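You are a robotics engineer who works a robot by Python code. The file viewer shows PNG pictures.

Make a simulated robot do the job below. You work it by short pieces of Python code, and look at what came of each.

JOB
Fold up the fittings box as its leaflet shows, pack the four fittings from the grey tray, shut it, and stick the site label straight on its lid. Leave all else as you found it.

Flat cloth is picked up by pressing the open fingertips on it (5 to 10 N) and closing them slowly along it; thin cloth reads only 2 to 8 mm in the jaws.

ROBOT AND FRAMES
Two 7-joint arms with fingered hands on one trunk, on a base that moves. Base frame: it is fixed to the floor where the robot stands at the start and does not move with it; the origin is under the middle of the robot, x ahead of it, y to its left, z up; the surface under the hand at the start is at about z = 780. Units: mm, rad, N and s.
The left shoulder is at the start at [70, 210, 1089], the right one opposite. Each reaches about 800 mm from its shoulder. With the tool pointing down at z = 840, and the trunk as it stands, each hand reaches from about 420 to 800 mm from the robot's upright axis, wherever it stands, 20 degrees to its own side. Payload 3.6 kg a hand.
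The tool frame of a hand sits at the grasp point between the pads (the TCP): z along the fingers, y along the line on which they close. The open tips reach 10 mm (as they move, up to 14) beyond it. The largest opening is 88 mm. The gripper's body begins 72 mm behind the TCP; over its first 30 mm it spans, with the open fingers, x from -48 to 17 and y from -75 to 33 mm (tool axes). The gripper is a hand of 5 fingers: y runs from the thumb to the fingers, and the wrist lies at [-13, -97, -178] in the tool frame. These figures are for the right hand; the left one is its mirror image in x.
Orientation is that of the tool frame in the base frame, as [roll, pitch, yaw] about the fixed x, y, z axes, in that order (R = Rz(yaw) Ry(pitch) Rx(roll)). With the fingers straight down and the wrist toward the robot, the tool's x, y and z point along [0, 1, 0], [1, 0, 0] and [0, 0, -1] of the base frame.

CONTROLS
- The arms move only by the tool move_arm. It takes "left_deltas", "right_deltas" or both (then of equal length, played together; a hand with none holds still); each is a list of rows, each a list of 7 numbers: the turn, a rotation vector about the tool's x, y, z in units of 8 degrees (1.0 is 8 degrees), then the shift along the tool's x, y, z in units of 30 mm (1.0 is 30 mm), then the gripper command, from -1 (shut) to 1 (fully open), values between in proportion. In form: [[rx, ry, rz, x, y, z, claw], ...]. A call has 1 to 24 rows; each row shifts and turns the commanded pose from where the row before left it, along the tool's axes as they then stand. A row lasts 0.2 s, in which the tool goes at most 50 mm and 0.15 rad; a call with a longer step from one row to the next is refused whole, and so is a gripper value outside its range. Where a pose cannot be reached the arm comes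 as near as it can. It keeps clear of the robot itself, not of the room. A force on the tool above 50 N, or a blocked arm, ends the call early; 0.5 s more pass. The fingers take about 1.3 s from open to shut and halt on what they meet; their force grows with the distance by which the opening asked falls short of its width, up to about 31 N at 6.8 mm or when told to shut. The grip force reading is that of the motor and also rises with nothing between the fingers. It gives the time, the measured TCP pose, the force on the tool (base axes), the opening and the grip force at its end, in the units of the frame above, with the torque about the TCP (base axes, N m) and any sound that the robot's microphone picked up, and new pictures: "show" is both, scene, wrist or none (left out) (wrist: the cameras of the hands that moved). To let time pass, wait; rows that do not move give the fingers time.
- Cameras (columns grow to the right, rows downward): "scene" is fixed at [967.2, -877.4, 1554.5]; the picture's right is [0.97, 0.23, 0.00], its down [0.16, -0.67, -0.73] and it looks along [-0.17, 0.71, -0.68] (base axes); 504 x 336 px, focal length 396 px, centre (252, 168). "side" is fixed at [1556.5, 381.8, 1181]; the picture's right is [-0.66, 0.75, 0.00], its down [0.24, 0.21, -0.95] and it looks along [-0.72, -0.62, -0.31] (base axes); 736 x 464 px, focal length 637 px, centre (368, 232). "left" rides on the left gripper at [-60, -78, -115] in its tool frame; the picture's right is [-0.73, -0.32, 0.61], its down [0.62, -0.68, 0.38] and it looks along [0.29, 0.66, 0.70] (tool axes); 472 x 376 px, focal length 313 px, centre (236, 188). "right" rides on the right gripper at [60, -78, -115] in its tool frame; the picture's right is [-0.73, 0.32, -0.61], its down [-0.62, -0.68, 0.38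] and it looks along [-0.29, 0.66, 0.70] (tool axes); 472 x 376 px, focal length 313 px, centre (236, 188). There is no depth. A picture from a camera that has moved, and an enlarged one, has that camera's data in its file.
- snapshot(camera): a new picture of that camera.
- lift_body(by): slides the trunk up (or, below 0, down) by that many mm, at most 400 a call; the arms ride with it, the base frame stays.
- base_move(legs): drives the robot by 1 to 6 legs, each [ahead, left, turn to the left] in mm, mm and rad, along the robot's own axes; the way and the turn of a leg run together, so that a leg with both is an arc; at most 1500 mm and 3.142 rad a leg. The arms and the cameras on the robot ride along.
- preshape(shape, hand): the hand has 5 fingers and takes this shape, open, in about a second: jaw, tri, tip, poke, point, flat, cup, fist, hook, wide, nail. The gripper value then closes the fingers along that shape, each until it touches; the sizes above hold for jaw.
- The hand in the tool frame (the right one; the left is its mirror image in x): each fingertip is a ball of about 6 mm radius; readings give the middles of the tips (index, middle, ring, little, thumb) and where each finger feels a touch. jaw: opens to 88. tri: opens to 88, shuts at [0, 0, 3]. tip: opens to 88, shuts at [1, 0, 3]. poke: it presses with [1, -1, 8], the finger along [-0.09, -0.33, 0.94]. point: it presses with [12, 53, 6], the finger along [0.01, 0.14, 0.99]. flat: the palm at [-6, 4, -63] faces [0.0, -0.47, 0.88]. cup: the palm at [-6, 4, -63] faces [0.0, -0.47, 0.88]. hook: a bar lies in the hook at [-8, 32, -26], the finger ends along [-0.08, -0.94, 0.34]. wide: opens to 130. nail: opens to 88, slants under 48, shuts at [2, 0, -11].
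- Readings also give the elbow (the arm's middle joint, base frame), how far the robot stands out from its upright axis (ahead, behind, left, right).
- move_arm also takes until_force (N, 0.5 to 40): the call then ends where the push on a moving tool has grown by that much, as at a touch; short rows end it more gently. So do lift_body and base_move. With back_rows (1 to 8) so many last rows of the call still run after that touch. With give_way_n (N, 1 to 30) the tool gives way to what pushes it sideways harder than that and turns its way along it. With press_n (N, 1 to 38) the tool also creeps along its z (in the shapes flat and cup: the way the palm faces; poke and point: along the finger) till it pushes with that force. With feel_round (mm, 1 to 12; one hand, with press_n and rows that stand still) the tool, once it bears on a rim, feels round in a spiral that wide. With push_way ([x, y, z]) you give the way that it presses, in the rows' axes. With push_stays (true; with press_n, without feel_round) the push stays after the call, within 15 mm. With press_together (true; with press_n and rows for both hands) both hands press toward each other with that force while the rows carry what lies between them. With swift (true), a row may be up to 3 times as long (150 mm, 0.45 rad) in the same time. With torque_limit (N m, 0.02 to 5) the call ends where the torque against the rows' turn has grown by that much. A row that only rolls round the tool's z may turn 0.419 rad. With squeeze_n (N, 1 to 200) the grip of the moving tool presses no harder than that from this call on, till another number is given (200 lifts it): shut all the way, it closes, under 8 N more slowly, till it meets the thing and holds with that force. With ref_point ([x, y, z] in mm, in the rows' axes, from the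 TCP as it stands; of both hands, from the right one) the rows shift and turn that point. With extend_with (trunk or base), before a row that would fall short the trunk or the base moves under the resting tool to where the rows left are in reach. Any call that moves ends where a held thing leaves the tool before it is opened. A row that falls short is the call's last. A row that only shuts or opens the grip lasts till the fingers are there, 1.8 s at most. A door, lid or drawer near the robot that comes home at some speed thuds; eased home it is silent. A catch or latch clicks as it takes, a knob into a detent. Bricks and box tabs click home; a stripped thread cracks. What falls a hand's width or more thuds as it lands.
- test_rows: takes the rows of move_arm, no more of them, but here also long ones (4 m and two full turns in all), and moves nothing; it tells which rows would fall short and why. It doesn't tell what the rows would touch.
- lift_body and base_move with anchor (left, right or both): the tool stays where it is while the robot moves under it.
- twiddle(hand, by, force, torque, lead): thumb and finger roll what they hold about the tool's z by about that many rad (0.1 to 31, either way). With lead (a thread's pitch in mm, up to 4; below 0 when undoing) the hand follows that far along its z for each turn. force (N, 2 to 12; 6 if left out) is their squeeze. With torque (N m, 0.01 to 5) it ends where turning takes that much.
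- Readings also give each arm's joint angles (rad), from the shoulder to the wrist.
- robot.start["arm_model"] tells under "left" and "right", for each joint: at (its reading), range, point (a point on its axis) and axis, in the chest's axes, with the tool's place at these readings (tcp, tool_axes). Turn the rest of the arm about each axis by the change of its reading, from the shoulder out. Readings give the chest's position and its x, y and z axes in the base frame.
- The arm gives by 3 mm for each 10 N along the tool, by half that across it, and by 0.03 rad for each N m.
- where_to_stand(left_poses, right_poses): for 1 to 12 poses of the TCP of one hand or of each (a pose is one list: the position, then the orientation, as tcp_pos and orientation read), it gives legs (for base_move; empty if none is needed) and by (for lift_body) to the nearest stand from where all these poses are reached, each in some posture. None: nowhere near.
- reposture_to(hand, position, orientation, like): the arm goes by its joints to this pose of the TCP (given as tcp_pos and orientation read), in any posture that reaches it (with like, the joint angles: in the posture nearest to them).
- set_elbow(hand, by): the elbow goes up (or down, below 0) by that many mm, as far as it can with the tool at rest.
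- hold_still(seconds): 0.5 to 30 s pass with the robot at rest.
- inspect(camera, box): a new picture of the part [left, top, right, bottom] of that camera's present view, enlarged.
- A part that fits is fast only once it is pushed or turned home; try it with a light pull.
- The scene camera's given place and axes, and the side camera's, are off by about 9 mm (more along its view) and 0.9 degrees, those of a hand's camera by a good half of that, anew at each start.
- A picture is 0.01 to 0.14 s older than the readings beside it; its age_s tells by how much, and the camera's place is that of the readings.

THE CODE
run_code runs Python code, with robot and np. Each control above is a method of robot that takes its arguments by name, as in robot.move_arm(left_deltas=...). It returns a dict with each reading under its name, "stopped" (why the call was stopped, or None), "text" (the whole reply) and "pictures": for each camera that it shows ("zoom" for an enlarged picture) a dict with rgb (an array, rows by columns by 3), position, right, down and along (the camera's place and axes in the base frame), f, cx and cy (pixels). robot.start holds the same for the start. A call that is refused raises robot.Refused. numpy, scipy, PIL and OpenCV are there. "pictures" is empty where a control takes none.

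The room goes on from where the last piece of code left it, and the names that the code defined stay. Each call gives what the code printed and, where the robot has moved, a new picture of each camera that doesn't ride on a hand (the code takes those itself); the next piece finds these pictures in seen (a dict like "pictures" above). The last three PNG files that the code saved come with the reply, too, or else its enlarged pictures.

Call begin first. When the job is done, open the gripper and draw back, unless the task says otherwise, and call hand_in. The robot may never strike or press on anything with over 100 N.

Request:
begin()

```text
The code runs in /workdir/runs/start0.
t: 0.0
left_tcp_pos: [542.0, 171.1, 977.4]
left_orientation: [-3.141, 0.001, 1.571]
left_force: [0.3, 0.3, 0.2]
left_moment: [-0.05, -0.01, -0.02]
left_grip_width: 87.8
left_gripper_force: 0.1
left_shape: jaw
left_fingertips: [[-5.7, 48.5, 1.6], [9.1, 50.4, 3.3], [22.6, 49.6, 0.3], [37.0, 47.7, -17.1], [0.0, -50.1, 1.0]]
left_joint angles: [1.663, 0.878, -1.466, 1.97, 1.119, -1.412, 1.11]
left_elbow: [289.5, 426.8, 1110.6]
right_tcp_pos: [457.4, -310.2, 1078.3]
right_orientation: [-3.14, 0.0, 1.571]
right_force: [0.4, 0.3, 1.0]
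right_moment: [0.03, 0.02, -0.05]
right_grip_width: 87.6
right_gripper_force: 0.0
right_shape: jaw
right_fingertips: [[5.0, 49.6, 1.9], [-9.6, 50.0, 3.5], [-23.0, 49.2, 0.9], [-35.5, 48.4, -16.6], [0.1, -49.7, 0.5]]
right_joint angles: [2.382, 1.319, -1.888, 2.084, 1.529, -1.414, 0.763]
right_elbow: [150.0, -499.5, 1155.3]
trunk travel left (down, up): [-625.0, 315.0]
robot x, y, heading: [-0.3, 2.3, -0.0]
stands out: [606.0, 267.0, 493.0, 570.0]
chest position: [1.7, -0.2, 1088.6]
chest axes: [[1.0, 0.0, -0.0024], [0.0, 1.0, 0.0005], [0.0024, -0.0005, 1.0]]
at 0 s; pictures: scene, side
```

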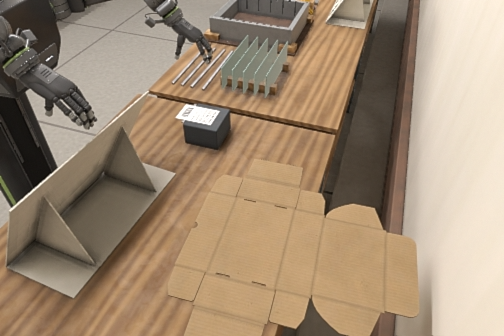

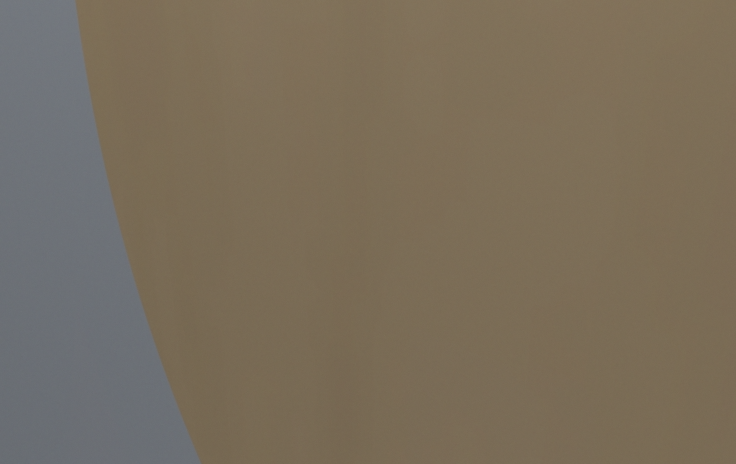

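```python
from PIL import Image
import json
def save(p,name,scale=1):
    im=Image.fromarray(p['rgb'])
    if scale!=1: im=im.resize((int(im.width*scale),int(im.height*scale)),Image.LANCZOS)
    im.save(name)
print(robot.start.keys())
print(robot.start['arm_model'])
r=robot.snapshot(camera='left'); save(r['pictures']['left'],'l.png',2)
r=robot.snapshot(camera='right'); save(r['pictures']['right'],'r.png',2)
r=robot.inspect(camera='scene',box=[0,0,504,336]); print(r['text']); z=r['pictures']['zoom']; print(z['rgb'].shape); save(z,'z.png')
```

```text
dict_keys(['stopped', 'text', 't', 'left_tcp_pos', 'left_orientation', 'left_force', 'left_moment', 'left_grip_width', 'left_gripper_force', 'left_shape', 'left_fingertips', 'left_joint angles', 'left_elbow', 'right_tcp_pos', 'right_orientation', 'right_force', 'right_moment', 'right_grip_width', 'right_gripper_force', 'right_shape', 'right_fingertips', 'right_joint angles', 'right_elbow', 'trunk travel left (down, up)', 'robot x, y, heading', 'stands out', 'chest position', 'chest axes', 'pictures', 'arm_model'])
{'left': {'at': [1.66365, 0.8779, -1.46555, 1.96978, 1.11876, -1.41232, 1.10968], 'range': [[-1.15192, 2.96706], [-0.40143, 2.56563], [-2.56563, 2.56563], [0.03491, 2.51327], [-2.86234, 2.86234], [-1.41372, 1.41372], [-3.00197, 3.00197]], 'point': [[67.3, 142.9, 0.2], [67.3, 210.8, 0.2], [125.9, 281.6, 5.8], [284.3, 428.3, 23.9], [351.4, 359.4, 40.6], [439.6, 184.3, 68.4], [472.9, 184.3, 24.6]], 'axis': [[0.0, -1.0, 0.0005], [-0.0951, 0.0005, 0.9955], [-0.6359, -0.7694, -0.0604], [0.1751, -0.0676, -0.9822], [-0.4456, 0.8842, -0.1403], [-0.7133, -0.4453, -0.5412], [-0.6045, 0.0002, 0.7966]], 'slides': [False, False, False, False, False, False, False], 'tcp': [537.1, 171.7, -109.1], 'tool_axes': [[-0.0003, 1.0, -0.0004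], [1.0, 0.0003, 0.0034], [0.0034, -0.0004, -1.0]]}, 'right': {'at': [2.3822, 1.3186, -1.88792, 2.08427, 1.52856, -1.41319, 0.76288], 'range': [[-1.15192, 2.96706], [-0.40143, 2.56563], [-2.56563, 2.56563], [0.03491, 2.51327], [-2.86234, 2.86234], [-1.41372, 1.41372], [-3.00197, 3.00197]], 'point': [[67.3, -141.8, 0.4], [67.3, -209.8, 0.4], [83.1, -298.9, 17.1], [144.9, -499.9, 69.4], [223.4, -457.5, 109.1], [354.8, -322.3, 169.8], [388.0, -322.4, 126.0]], 'axis': [[0.0, -1.0, 0.0005], [0.7269, -0.0003, -0.6867], [0.1714, -0.9683, 0.1819], [-0.4833, 0.0782, 0.8719], [0.6636, 0.6824, 0.3066], [0.5501, -0.7228, 0.4182], [0.6049, -0.0004, -0.7963]], 'slides': [False, False, False, False, False, False, False], 'tcp': [452.3, -309.8, -7.6], 'tool_axes': [[0.0002, 1.0, -0.0004], [1.0, -0.0002, 0.0038], [0.0038, -0.0004, -1.0]]}}
1.00 times; it has an f, cx and cy of its own
(336, 504, 3)
at 0 s; pictures: l.png, r.png, z.png
```

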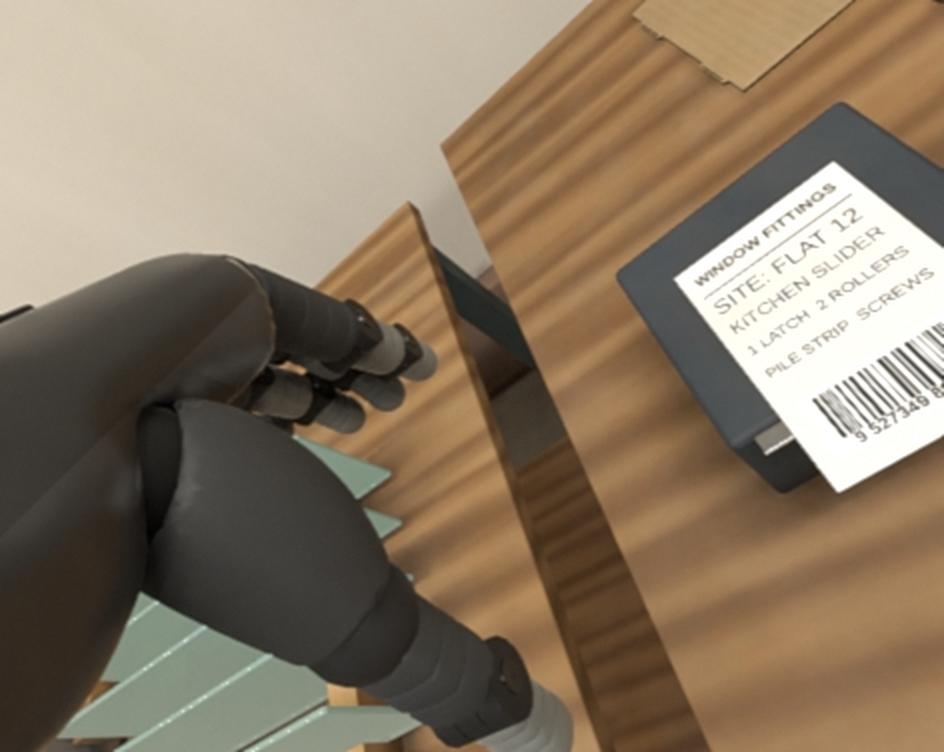

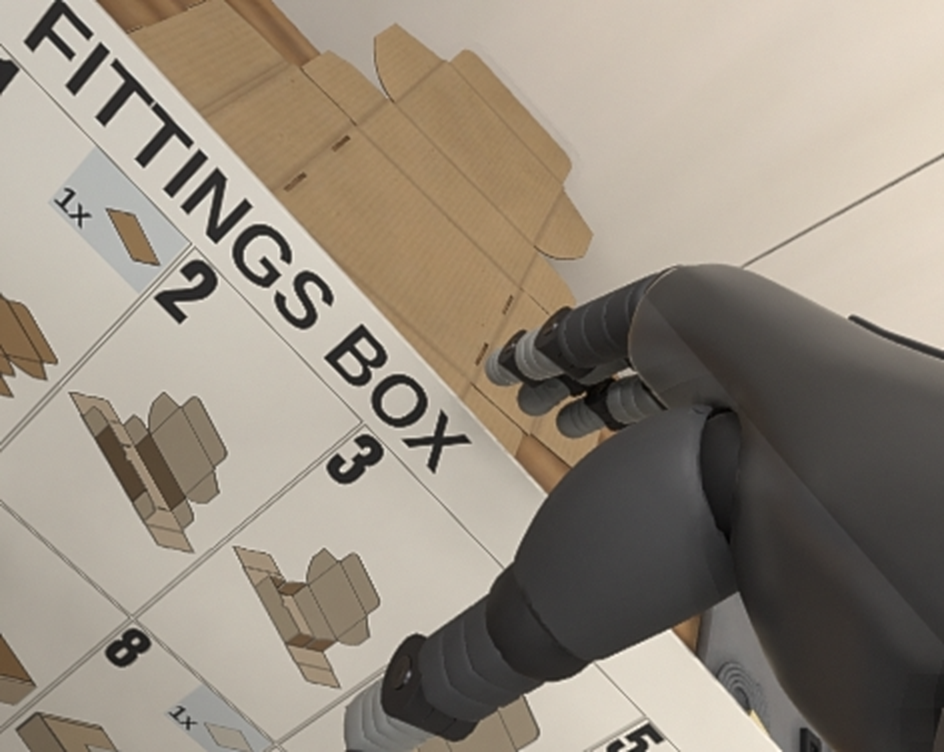

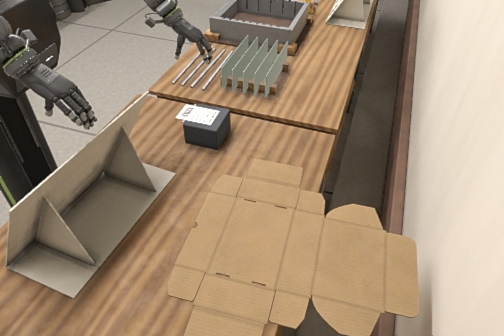

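```python
from scipy.spatial.transform import Rotation as Rot
import cv2, time
np.set_printoptions(precision=3,suppress=True,linewidth=160)
S={'last':robot.start}
def upd(r):
    if 'left_tcp_pos' in r: S['last']=r
    return r
def pose(h):
    r=S['last']; return np.array(r[h+'_tcp_pos'],float), Rot.from_euler('xyz',r[h+'_orientation']).as_matrix()
def ray(p,u,v):
    d=np.array(p['along'])+np.array(p['right'])*(u-p['cx'])/p['f']+np.array(p['down'])*(v-p['cy'])/p['f']
    return np.array(p['position'],float),d/np.linalg.norm(d)
def bp(p,u,v,z=780):
    o,d=ray(p,u,v); return o+d*(z-o[2])/d[2]
def proj(p,X):
    d=np.array(X,float)-np.array(p['position']); a=d@np.array(p['along'])
    return np.array([p['cx']+p['f']*(d@np.array(p['right']))/a, p['cy']+p['f']*(d@np.array(p['down']))/a])
def tri(obs):
    A=np.zeros((3,3));b=np.zeros(3)
    for p,u,v in obs:
        o,d=ray(p,u,v);M=np.eye(3)-np.outer(d,d);A+=M;b+=M@o
    X=np.linalg.solve(A,b)
    return X,[np.linalg.norm(np.cross(X-ray(p,u,v)[0],ray(p,u,v)[1])) for p,u,v in obs]
sc=robot.start['pictures']['scene']
print({k:v for k,v in sc.items() if k!='rgb'})
for n,(u,v) in dict(standA=(7,266),standB=(74,298),standC=(175,173),tblcornerNL=(148,93),tblFarL=(337,132),blank1=(168,294),blank2=(218,174),lidtip1=(415,237),lidtip2=(419,312),sideL1=(254,160),sideL2=(303,168),base1=(236,197),base2=(295,208),base3=(274,291),base4=(204,274),printer=(186,141)).items():
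    print(n,bp(sc,u,v))
r=robot.inspect(camera='scene',box=[150,140,430,336]); save(r['pictures']['zoom'],'z1.png',2)
r=robot.inspect(camera='scene',box=[0,80,260,310]); save(r['pictures']['zoom'],'z2.png',2)
r=robot.inspect(camera='scene',box=[180,0,400,140]); save(r['pictures']['zoom'],'z3.png',2)
```

```text
{'position': array([ 967.2, -877.4, 1554.5]), 'right': array([0.974, 0.227, 0.   ]), 'down': array([ 0.156, -0.666, -0.729]), 'along': array([-0.166,  0.71 , -0.684]), 'f': 396.0, 'cx': 252.0, 'cy': 168.0, 'age_s': 0.032}
standA [ 313.453 -514.96   780.   ]
standB [ 503.869 -550.966  780.   ]
standC [ 572.599 -142.928  780.   ]
tblcornerNL [327.382 224.13  780.   ]
tblFarL [1003.521  149.886  780.   ]
blank1 [ 694.209 -497.026  780.   ]
blank2 [ 691.876 -119.24   780.   ]
lidtip1 [1217.366 -220.853  780.   ]
lidtip2 [1213.035 -417.428  780.   ]
sideL1 [777.325 -38.877 780.   ]
sideL2 [921.37  -40.317 780.   ]
base1 [ 763.654 -192.554  780.   ]
base2 [ 921.783 -195.148  780.   ]
base3 [ 913.224 -438.661  780.   ]
base4 [ 753.819 -433.255  780.   ]
printer [553.618  -1.28  780.   ]
at 0 s; pictures: z1.png, z2.png, z3.png
```

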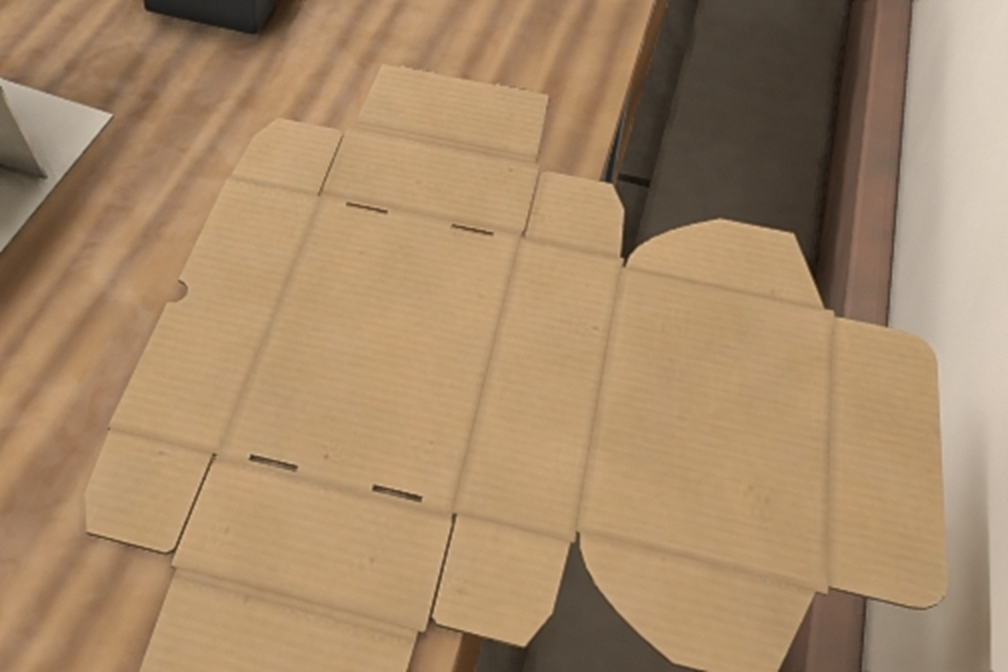

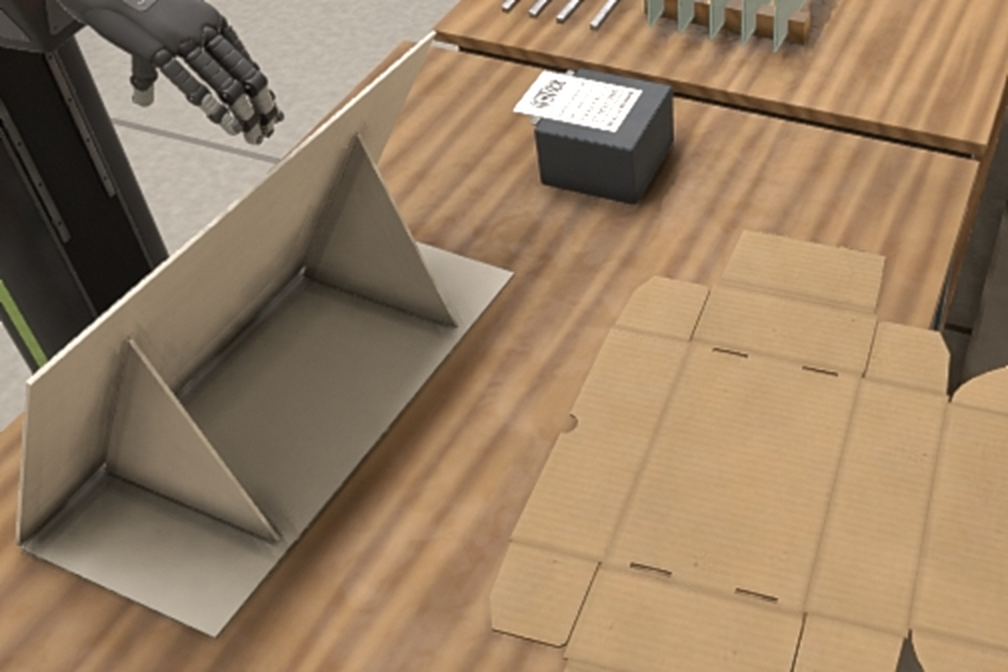

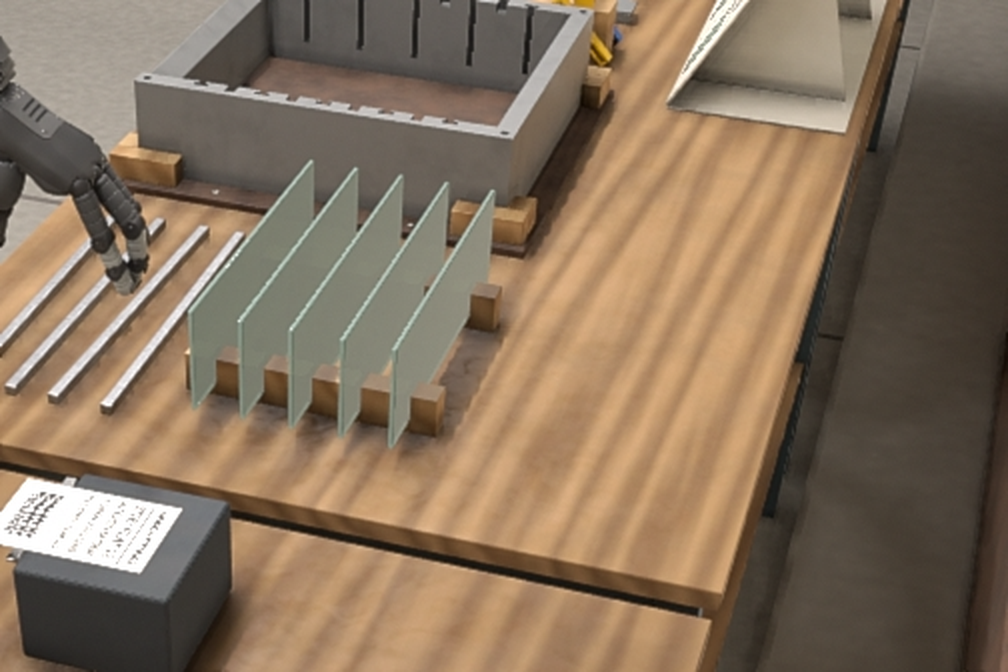

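```python
G={'left':1.0,'right':1.0}
D8=np.radians(8)
def mkrows(p0,R0,wps,g0,step=40,astep=0.13,nmin=1):
    rows=[];p=np.array(p0,float);R=R0
    for w in wps:
        p1=np.array(w[0],float);R1=w[1] if w[1] is not None else R; g=w[2] if len(w)>2 and w[2] is not None else g0
        rv=Rot.from_matrix(R.T@R1).as_rotvec()
        n=max(nmin,int(np.ceil(np.linalg.norm(p1-p)/step-1e-6)),int(np.ceil(np.linalg.norm(rv)/astep-1e-6)))
        if len(w)>3: n=max(n,w[3])
        dp=(p1-p)/n
        for i in range(n):
            rows.append(list(rv/n/D8)+list(R.T@dp/30)+[g])
            R=R@Rot.from_rotvec(rv/n).as_matrix()
        p=p1;R=R1;g0=g
    return [[float(x) for x in r] for r in rows],g0
def brief(r,hs=('left','right')):
    s='t=%.1f stop=%s'%(r['t'],r['stopped'])
    for h in hs:
        s+='\n  %s p=%s o=%s F=%s w=%.1f gf=%.1f'%(h,np.array(r[h+'_tcp_pos']),np.array(r[h+'_orientation']),np.array(r[h+'_force']),r[h+'_grip_width'],r[h+'_gripper_force'])
    known=set(robot.start.keys())
    ex={k:v for k,v in r.items() if k not in known}
    if ex: s+='\n  '+str(ex)
    print(s)
def go(h,wps,step=40,astep=0.13,quiet=False,**kw):
    p0,R0=pose(h)
    rows,g=mkrows(p0,R0,wps,G[h],step,astep)
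    r=None
    for i in range(0,len(rows),24):
        r=upd(robot.move_arm(**{h+'_deltas':rows[i:i+24]},**kw))
        G[h]=rows[i:i+24][-1][6]
        if r['stopped']: break
    if not quiet or r['stopped']: brief(r,(h,))
    return r
def test(h,wps):
    p0,R0=pose(h)
    rows,g=mkrows(p0,R0,wps,G[h],1000,3)
    r=robot.test_rows(**{h+'_deltas':rows}); print(r['text']); return r
def ori(R): return [float(x) for x in Rot.from_matrix(R).as_euler('xyz')]
RD=np.array([[0,1,0],[1,0,0],[0,0,-1.]])
def Rz(a): return Rot.from_euler('z',a,degrees=True).as_matrix()
def Ry(a): return Rot.from_euler('y',a,degrees=True).as_matrix()
def Rx(a): return Rot.from_euler('x',a,degrees=True).as_matrix()
def snap(c,name=None,scale=2):
    p=robot.snapshot(camera=c)['pictures'][c]
    if name: save(p,name,scale)
    return p
def zoom(c,box,name=None,scale=2):
    p=robot.inspect(camera=c,box=[int(b) for b in box])['pictures']['zoom']
    if name: save(p,name,scale)
    return p
r=upd(robot.base_move(legs=[[-330,0,0]])); print(r['text'])
pr=snap('right','r.png'); pl=snap('left','l.png')
```

```text
t: 2.6
left_tcp_pos: [211.9, 168.6, 977.3]
left_orientation: [-3.139, -0.002, 1.567]
left_force: [0.1, 0.4, -0.3]
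left_moment: [0.01, 0.0, 0.0]
left_grip_width: 87.8
left_gripper_force: 0.1
left_shape: jaw
left_fingertips: [[-5.7, 48.5, 1.6], [9.1, 50.4, 3.3], [22.6, 49.6, 0.3], [37.0, 47.7, -17.1], [0.0, -50.1, 1.0]]
left_joint angles: [1.663, 0.878, -1.466, 1.97, 1.119, -1.414, 1.11]
left_elbow: [-35.7, 427.5, 1112.6]
right_tcp_pos: [124.7, -311.6, 1080.4]
right_orientation: [-3.142, 0.0, 1.566]
right_force: [-1.3, 1.1, 0.6]
right_moment: [-0.01, 0.01, 0.03]
right_grip_width: 87.6
right_gripper_force: 0.0
right_shape: jaw
right_fingertips: [[5.0, 49.6, 1.9], [-9.6, 50.0, 3.5], [-23.0, 49.2, 0.9], [-35.5, 48.4, -16.6], [0.1, -49.7, 0.5]]
right_joint angles: [2.382, 1.318, -1.887, 2.084, 1.531, -1.414, 0.763]
right_elbow: [-184.0, -502.6, 1158.2]
trunk travel left (down, up): [-625.0, 315.0]
robot x, y, heading: [-329.6, 1.3, -0.005]
stands out: [605.0, 267.0, 493.0, 570.0]
chest position: [-328.2, 0.3, 1088.3]
chest axes: [[1.0, -0.0045, -0.0016], [0.0045, 1.0, 0.0005], [0.0016, -0.0005, 1.0]]
at 3 s; pictures: scene, side, r.png, l.png
```

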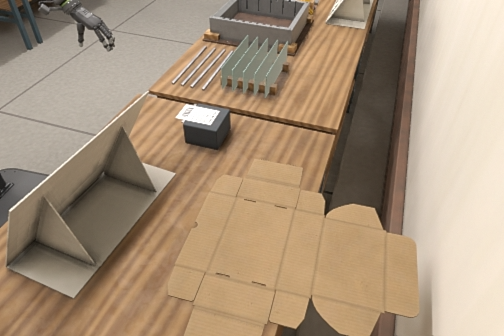

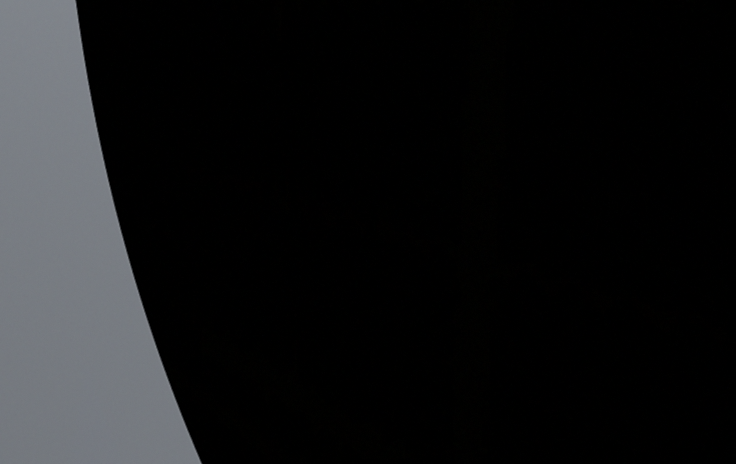

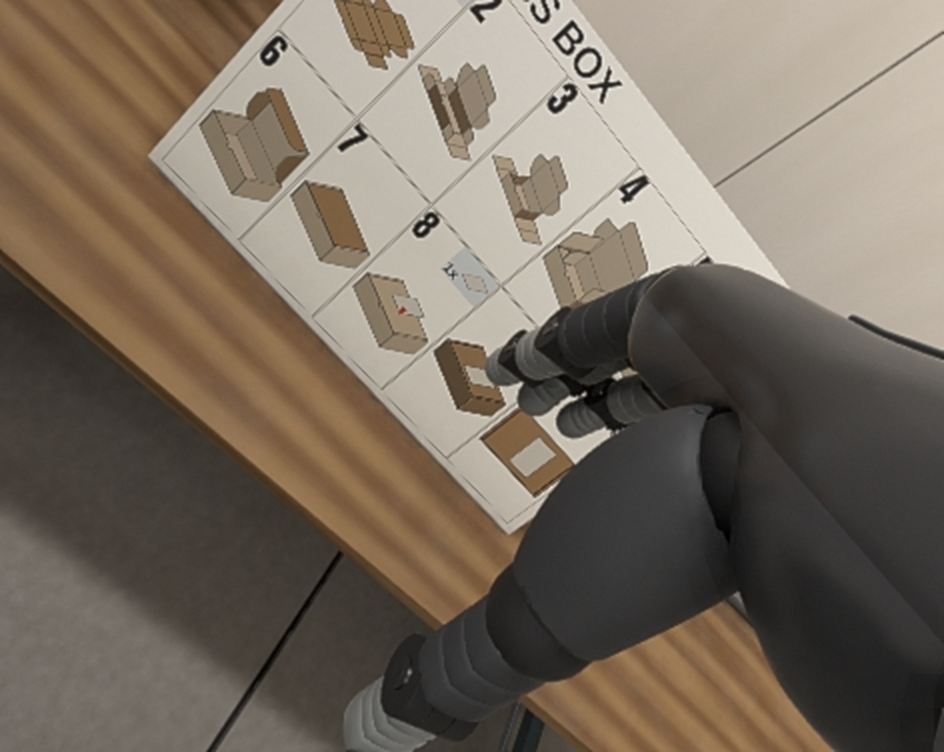

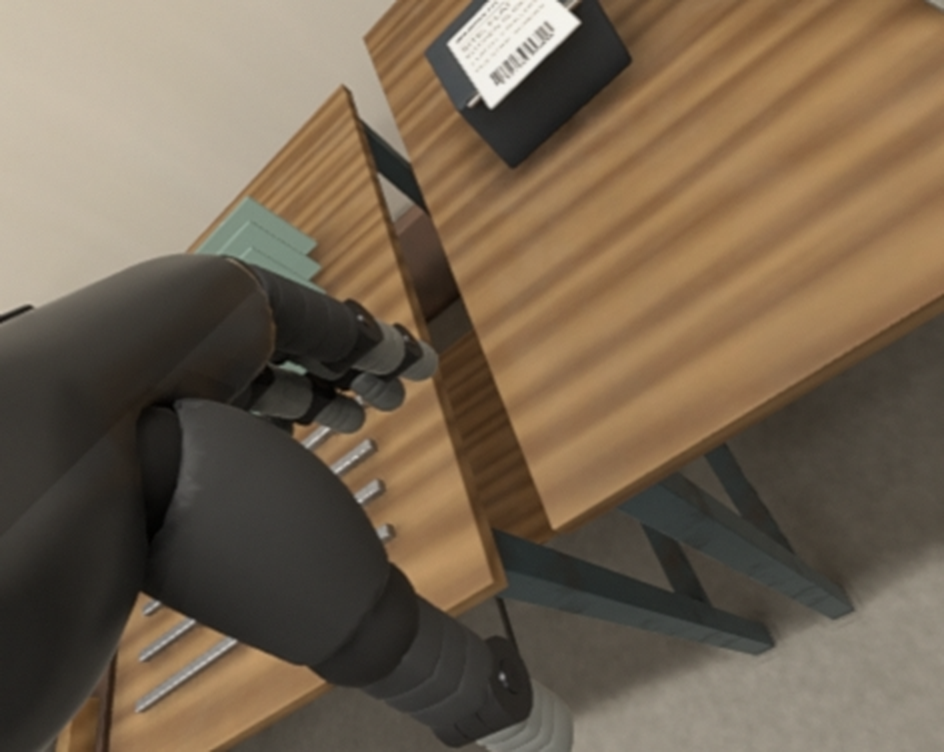

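```python
def virt(p,along,f,W,H,up=(0,0,1)):
    a=np.array(along,float);a/=np.linalg.norm(a); rt=np.cross(a,up);rt/=np.linalg.norm(rt);dn=np.cross(a,rt)
    K=np.array([[f,0,W/2],[0,f,H/2],[0,0,1]]);Kp=np.array([[p['f'],0,p['cx']],[0,p['f'],p['cy']],[0,0,1]])
    Hm=Kp@np.array([p['right'],p['down'],p['along']])@np.array([rt,dn,a]).T@np.linalg.inv(K)
    img=cv2.warpPerspective(p['rgb'],Hm,(W,H),flags=cv2.INTER_CUBIC|cv2.WARP_INVERSE_MAP)
    return dict(rgb=img,position=p['position'],right=rt,down=dn,along=a,f=f,cx=W/2,cy=H/2)
def upr(p,scale=2,W=1000,H=800,up=(0,0,1)):
    h,w=p['rgb'].shape[:2]
    return virt(p,ray(p,w/2,h/2)[1],p['f']*scale,W,H,up)
pr0=pr
p,R=pose('right')
r=go('right',[(p+[30,-130,0],R)])
pr=snap('right','r.png')
save(upr(pr),'u.png')
```

```text
t=4.6 stop=None
  right p=[ 157.2 -442.8 1080.1] o=[-3.14   0.     1.566] F=[-0.3  0.5  0.1] w=87.6 gf=0.0
  {"right joints allow a turn about the tool's z of": [0.524, -0.873]}
at 5 s; pictures: scene, side, r.png, u.png
```

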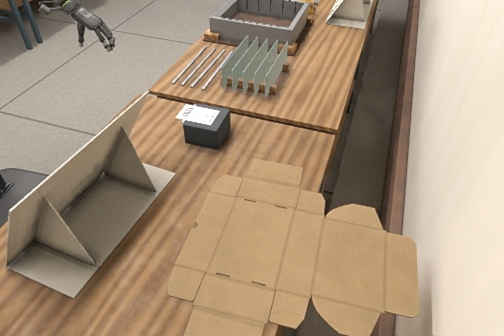

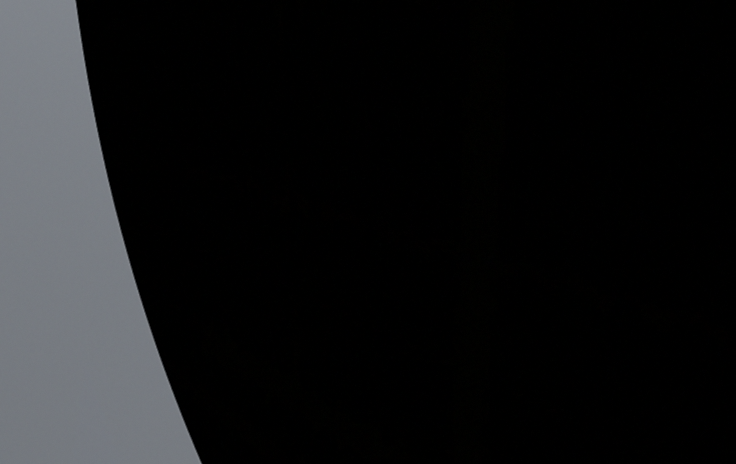

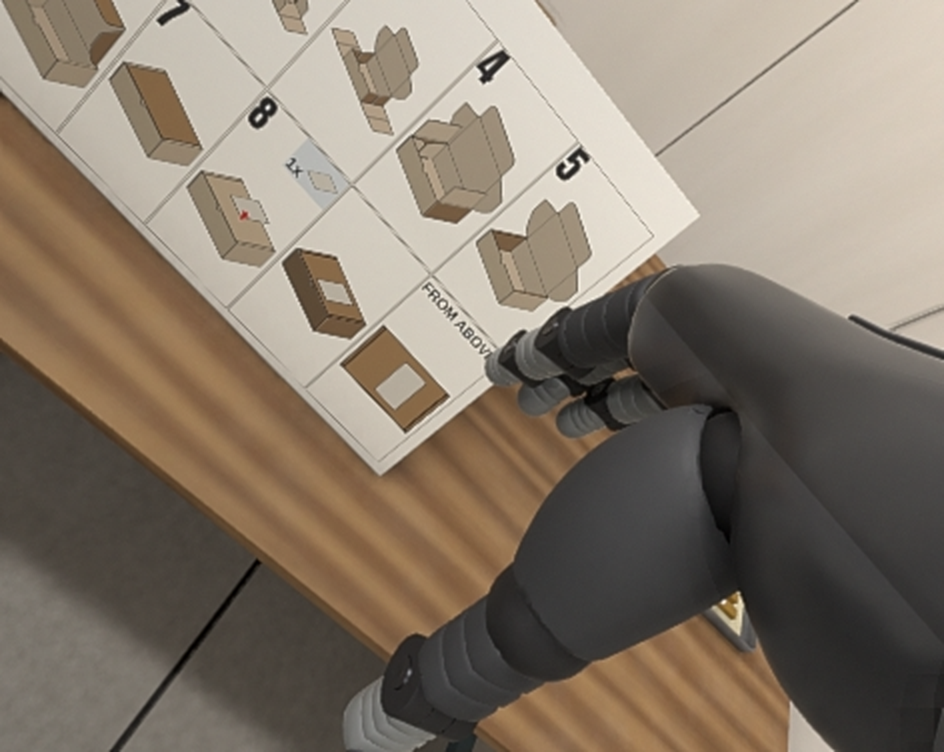

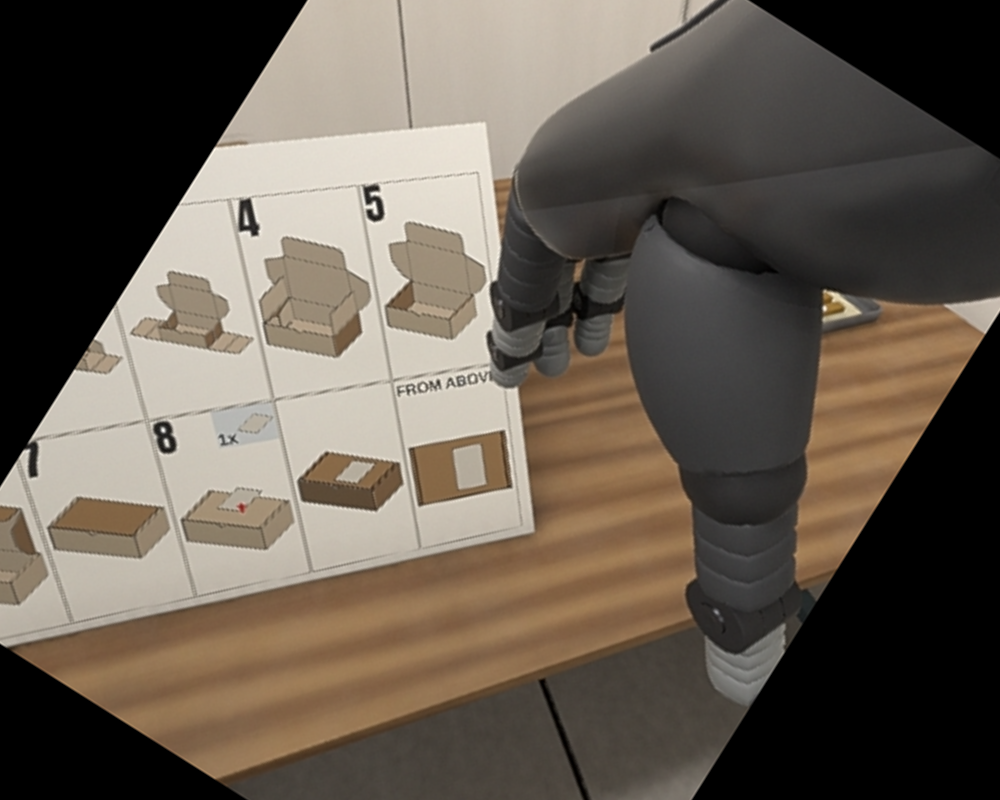

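```python
pr1=pr
def zu(c,u,v,half,name=None,scale=2.0,W=900,H=800):
    z=zoom(c,[u-half*1.255,v-half,u+half*1.255,v+half]); q=upr(z,scale,W,H)
    if name: save(q,name)
    return q
a=zu('right',228,82,40); b=zu('right',266,128,40); c=zu('right',188,42,40)
d=zu('right',118,108,40); e=zu('right',162,146,40); f=zu('right',197,188,40)
def tile(ims,name,cols=3,sz=None):
    ims=[i['rgb'] if isinstance(i,dict) else i for i in ims]
    if sz: ims=[cv2.resize(i,sz,interpolation=cv2.INTER_AREA) for i in ims]
    while len(ims)%cols: ims.append(np.zeros_like(ims[0]))
    Image.fromarray(np.vstack([np.hstack(ims[i:i+cols]) for i in range(0,len(ims),cols)])).save(name)
tile([c,a],'a.png',2); tile([b,d],'b.png',2); tile([e,f],'c.png',2)
```

```text
at 5 s; pictures: a.png, b.png, c.png
```

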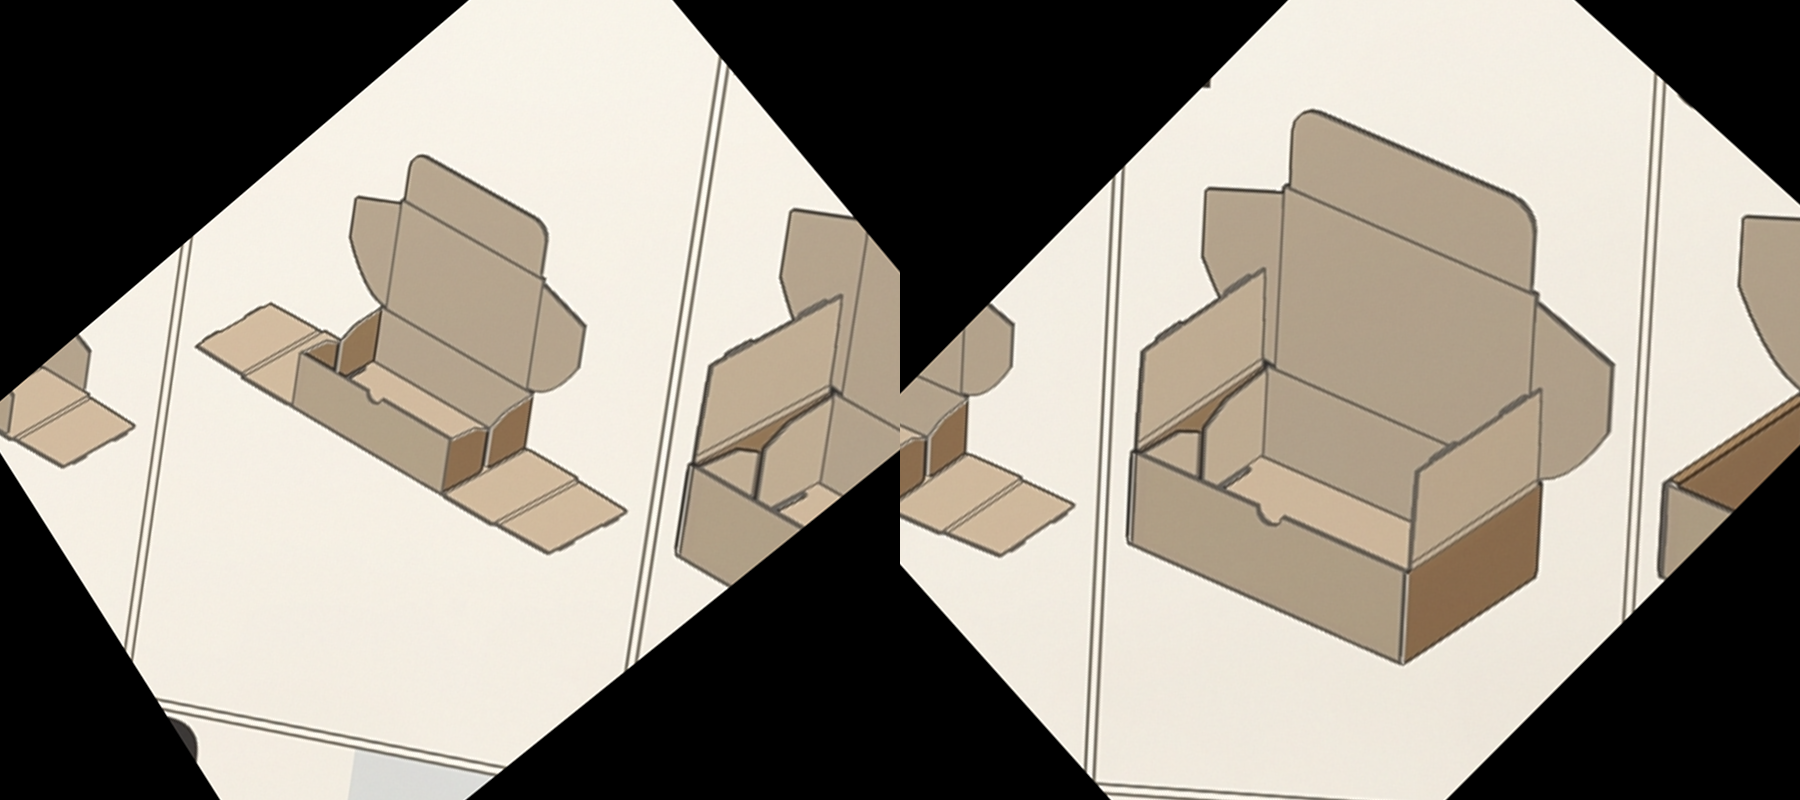

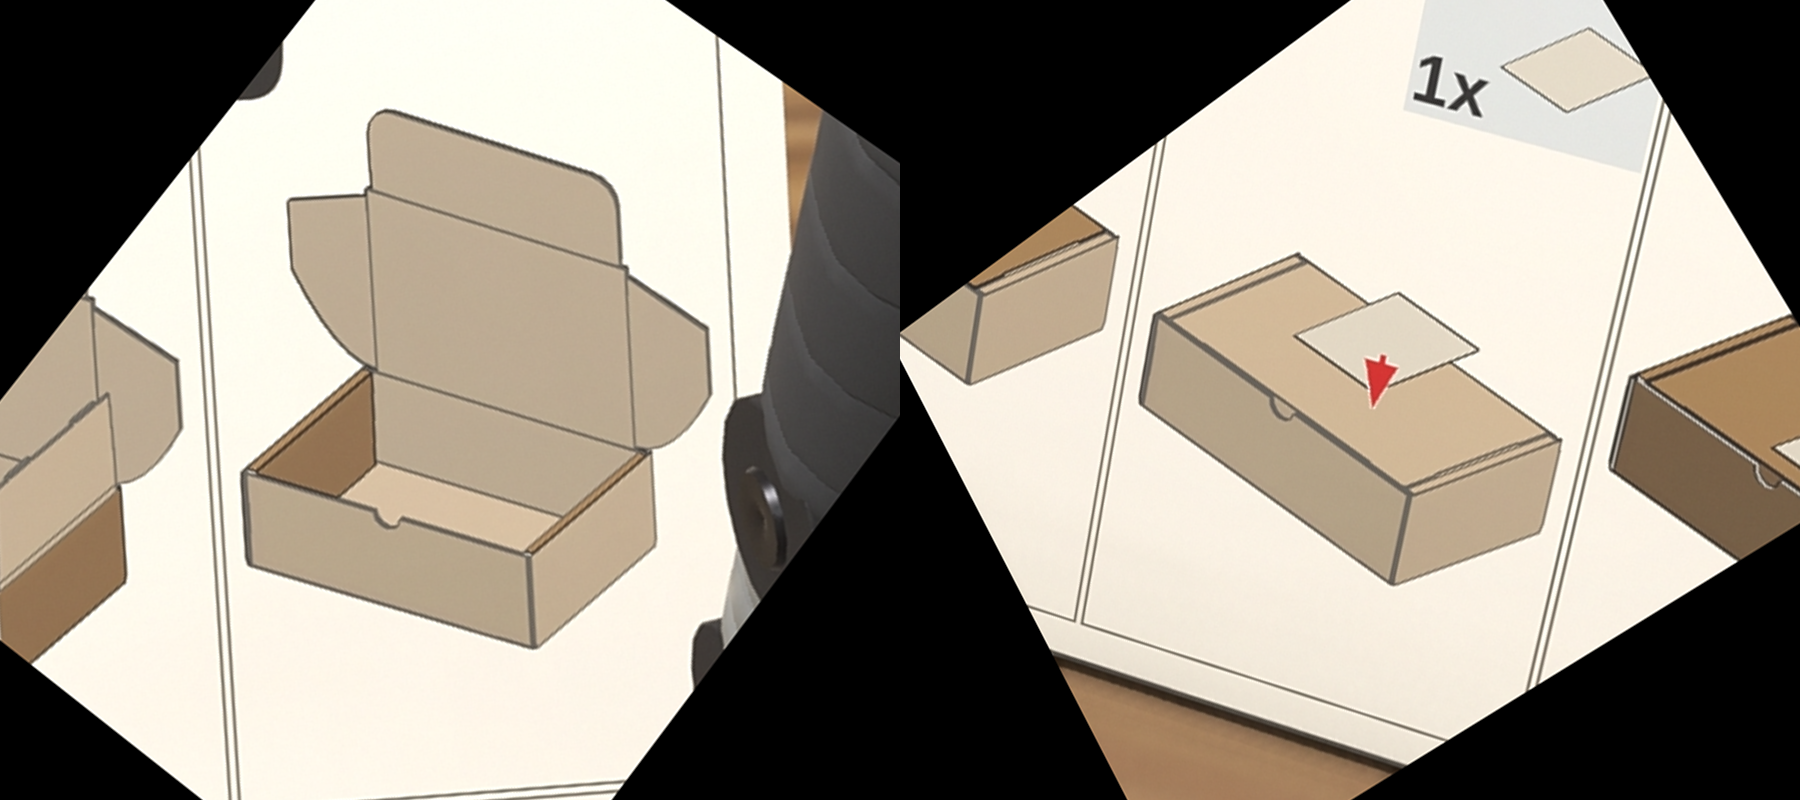

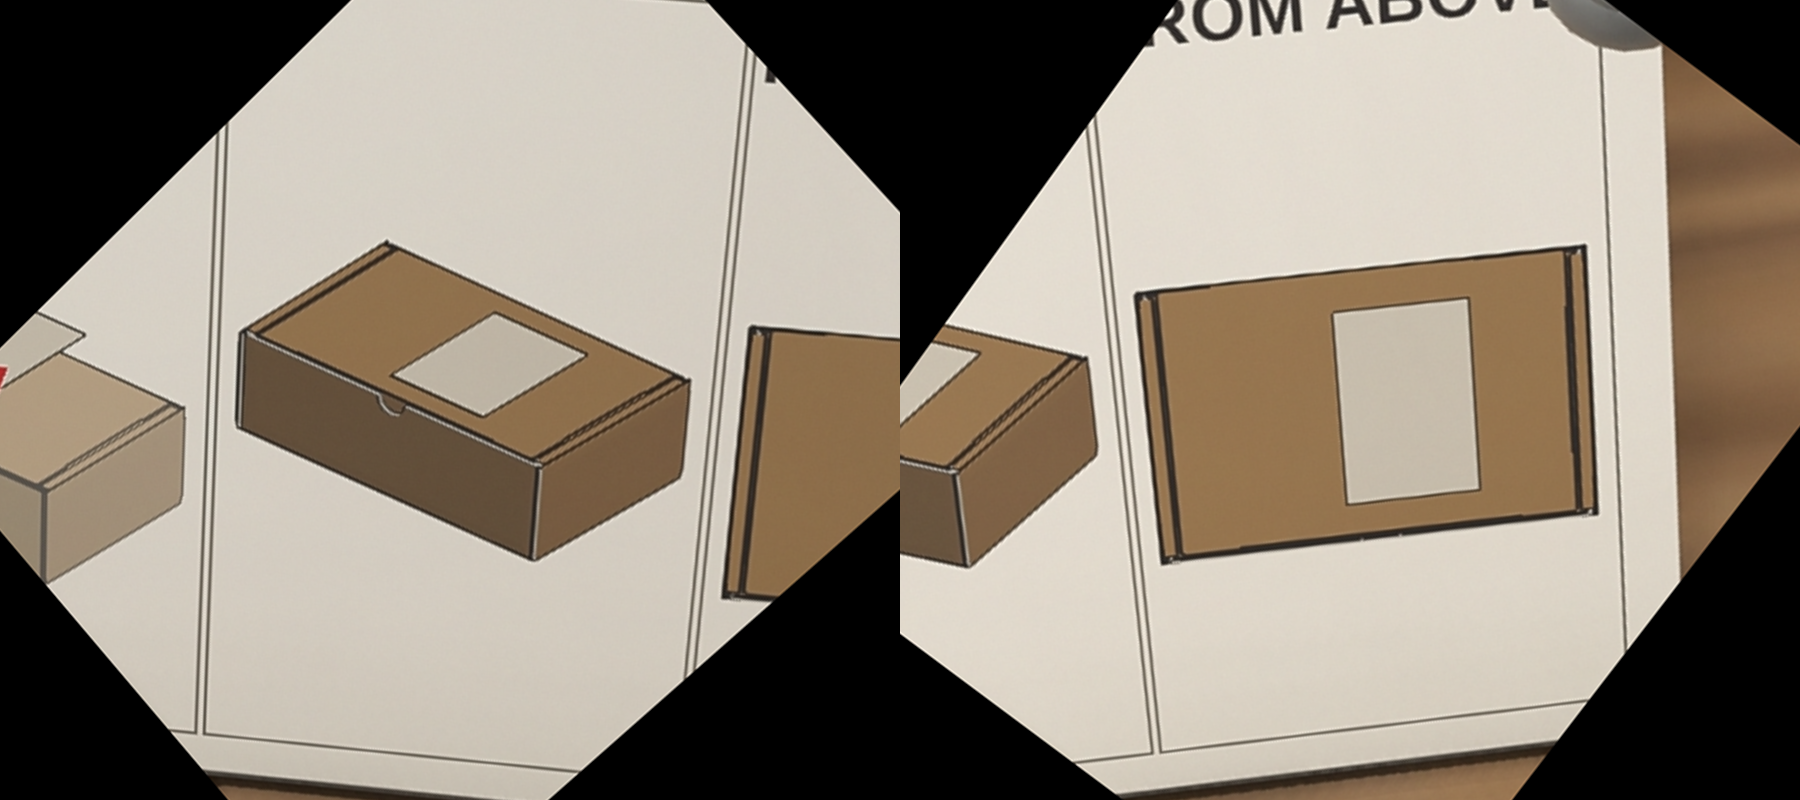

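```python
lab_above=f
p,R=pose('right')
r=go('right',[(p+[20,200,10],R)])
pr=snap('right','r.png'); pr2=pr
save(upr(pr),'u.png')
```

```text
t=6.4 stop=None
  right p=[ 176.8 -241.5 1092.4] o=[-3.14   0.002  1.566] F=[-0.2 -0.5  0.1] w=87.6 gf=0.0
  {"right joints allow a turn about the tool's z of": [1.047, -1.571]}
at 6 s; pictures: scene, side, r.png, u.png
```

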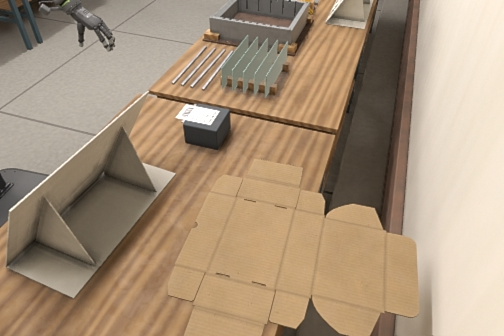

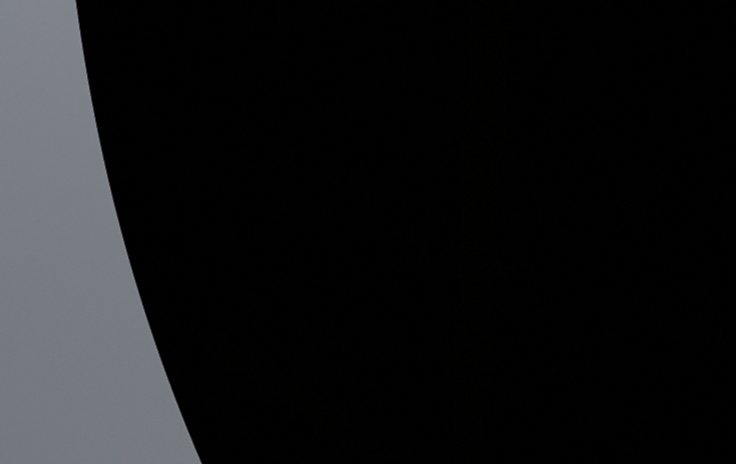

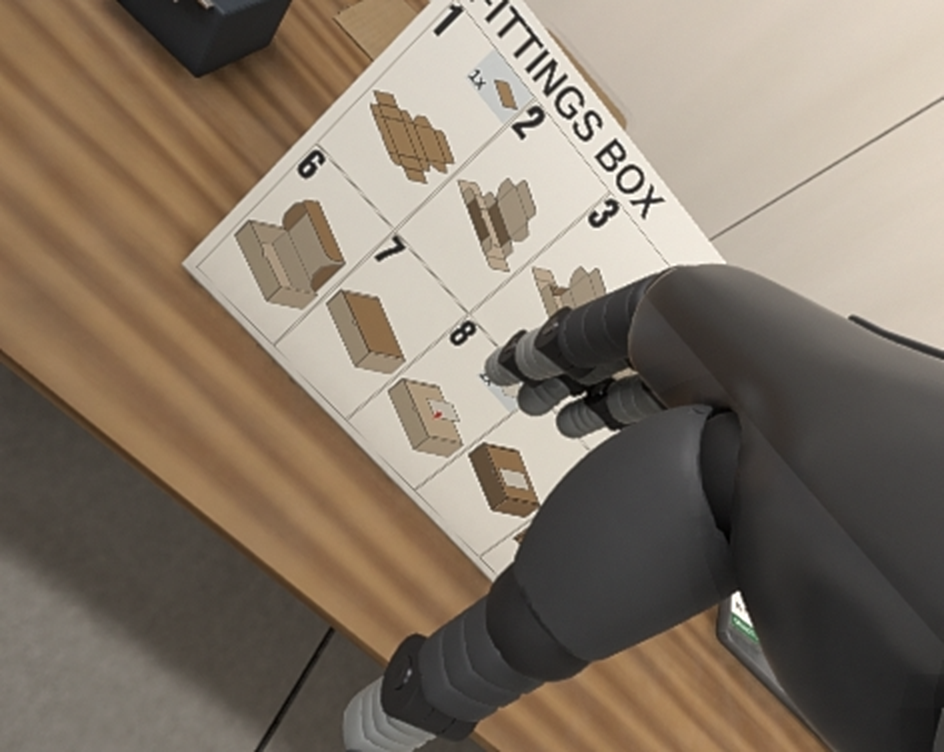

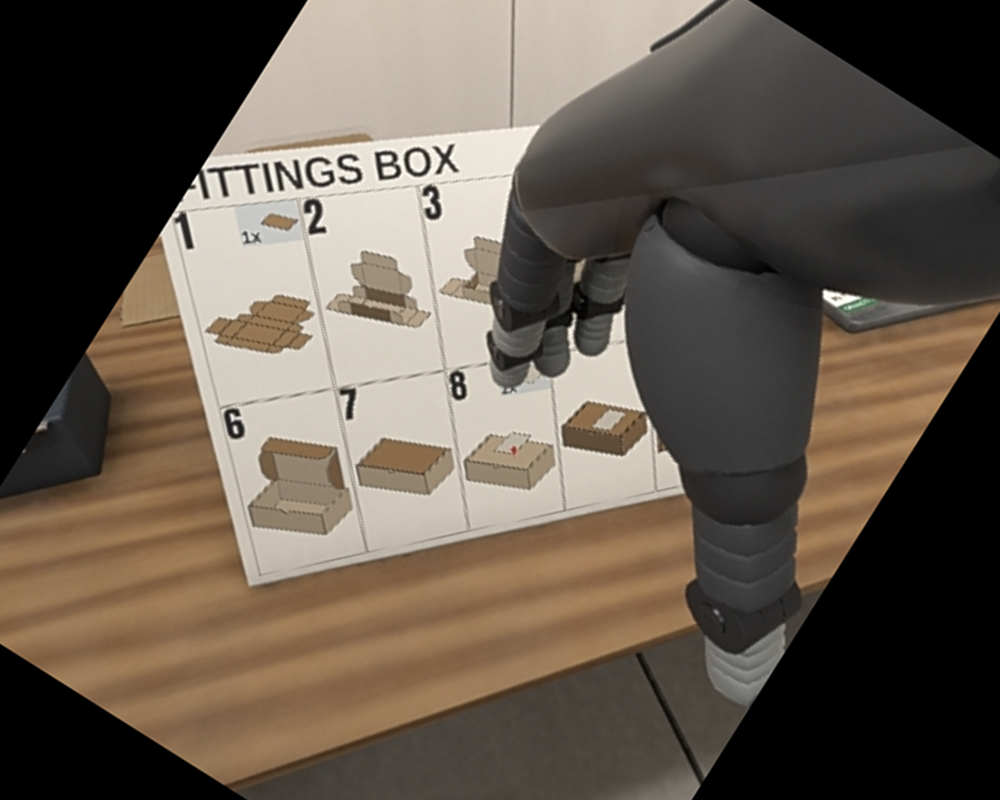

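```python
a=zu('right',207,68,34); b=zu('right',247,110,34); c=zu('right',145,127,36); d=zu('right',182,165,34)
tile([a,b],'a.png',2); tile([c,d],'b.png',2)
print('BL',tri([(pr0,148/2,156/2),(pr2,182/2,264/2)]))
print('BR',tri([(pr0,509/2,534/2),(pr1,381/2,475/2)]))
print('BL z780',bp(pr2,91,132),'BR',bp(pr1,190.5,237.5))
print('TR',tri([(sc,7,211),(pr1,699/2,214/2)]))
print('table near edge',bp(pr2,0,352/2),bp(pr2,166,313),bp(pr1,0,170),bp(pr1,240,360))
```

```text
BL (array([ 388.613, -110.847,  785.463]), [np.float64(0.3368197348233495), np.float64(0.3368197348233501)])
BR (array([ 328.205, -526.482,  770.826]), [np.float64(0.13323874169134164), np.float64(0.13323874169127137)])
BL z780 [ 392.054 -109.741  780.   ] BR [ 322.956 -523.4    780.   ]
TR (array([ 461.907, -543.632, 1041.327]), [np.float64(0.44889599392357193), np.float64(0.44889599392365853)])
table near edge [262.521 -77.88  780.   ] [ 231.828 -344.418  780.   ] [ 243.661 -276.972  780.   ] [ 208.327 -679.974  780.   ]
at 6 s; pictures: a.png, b.png
```

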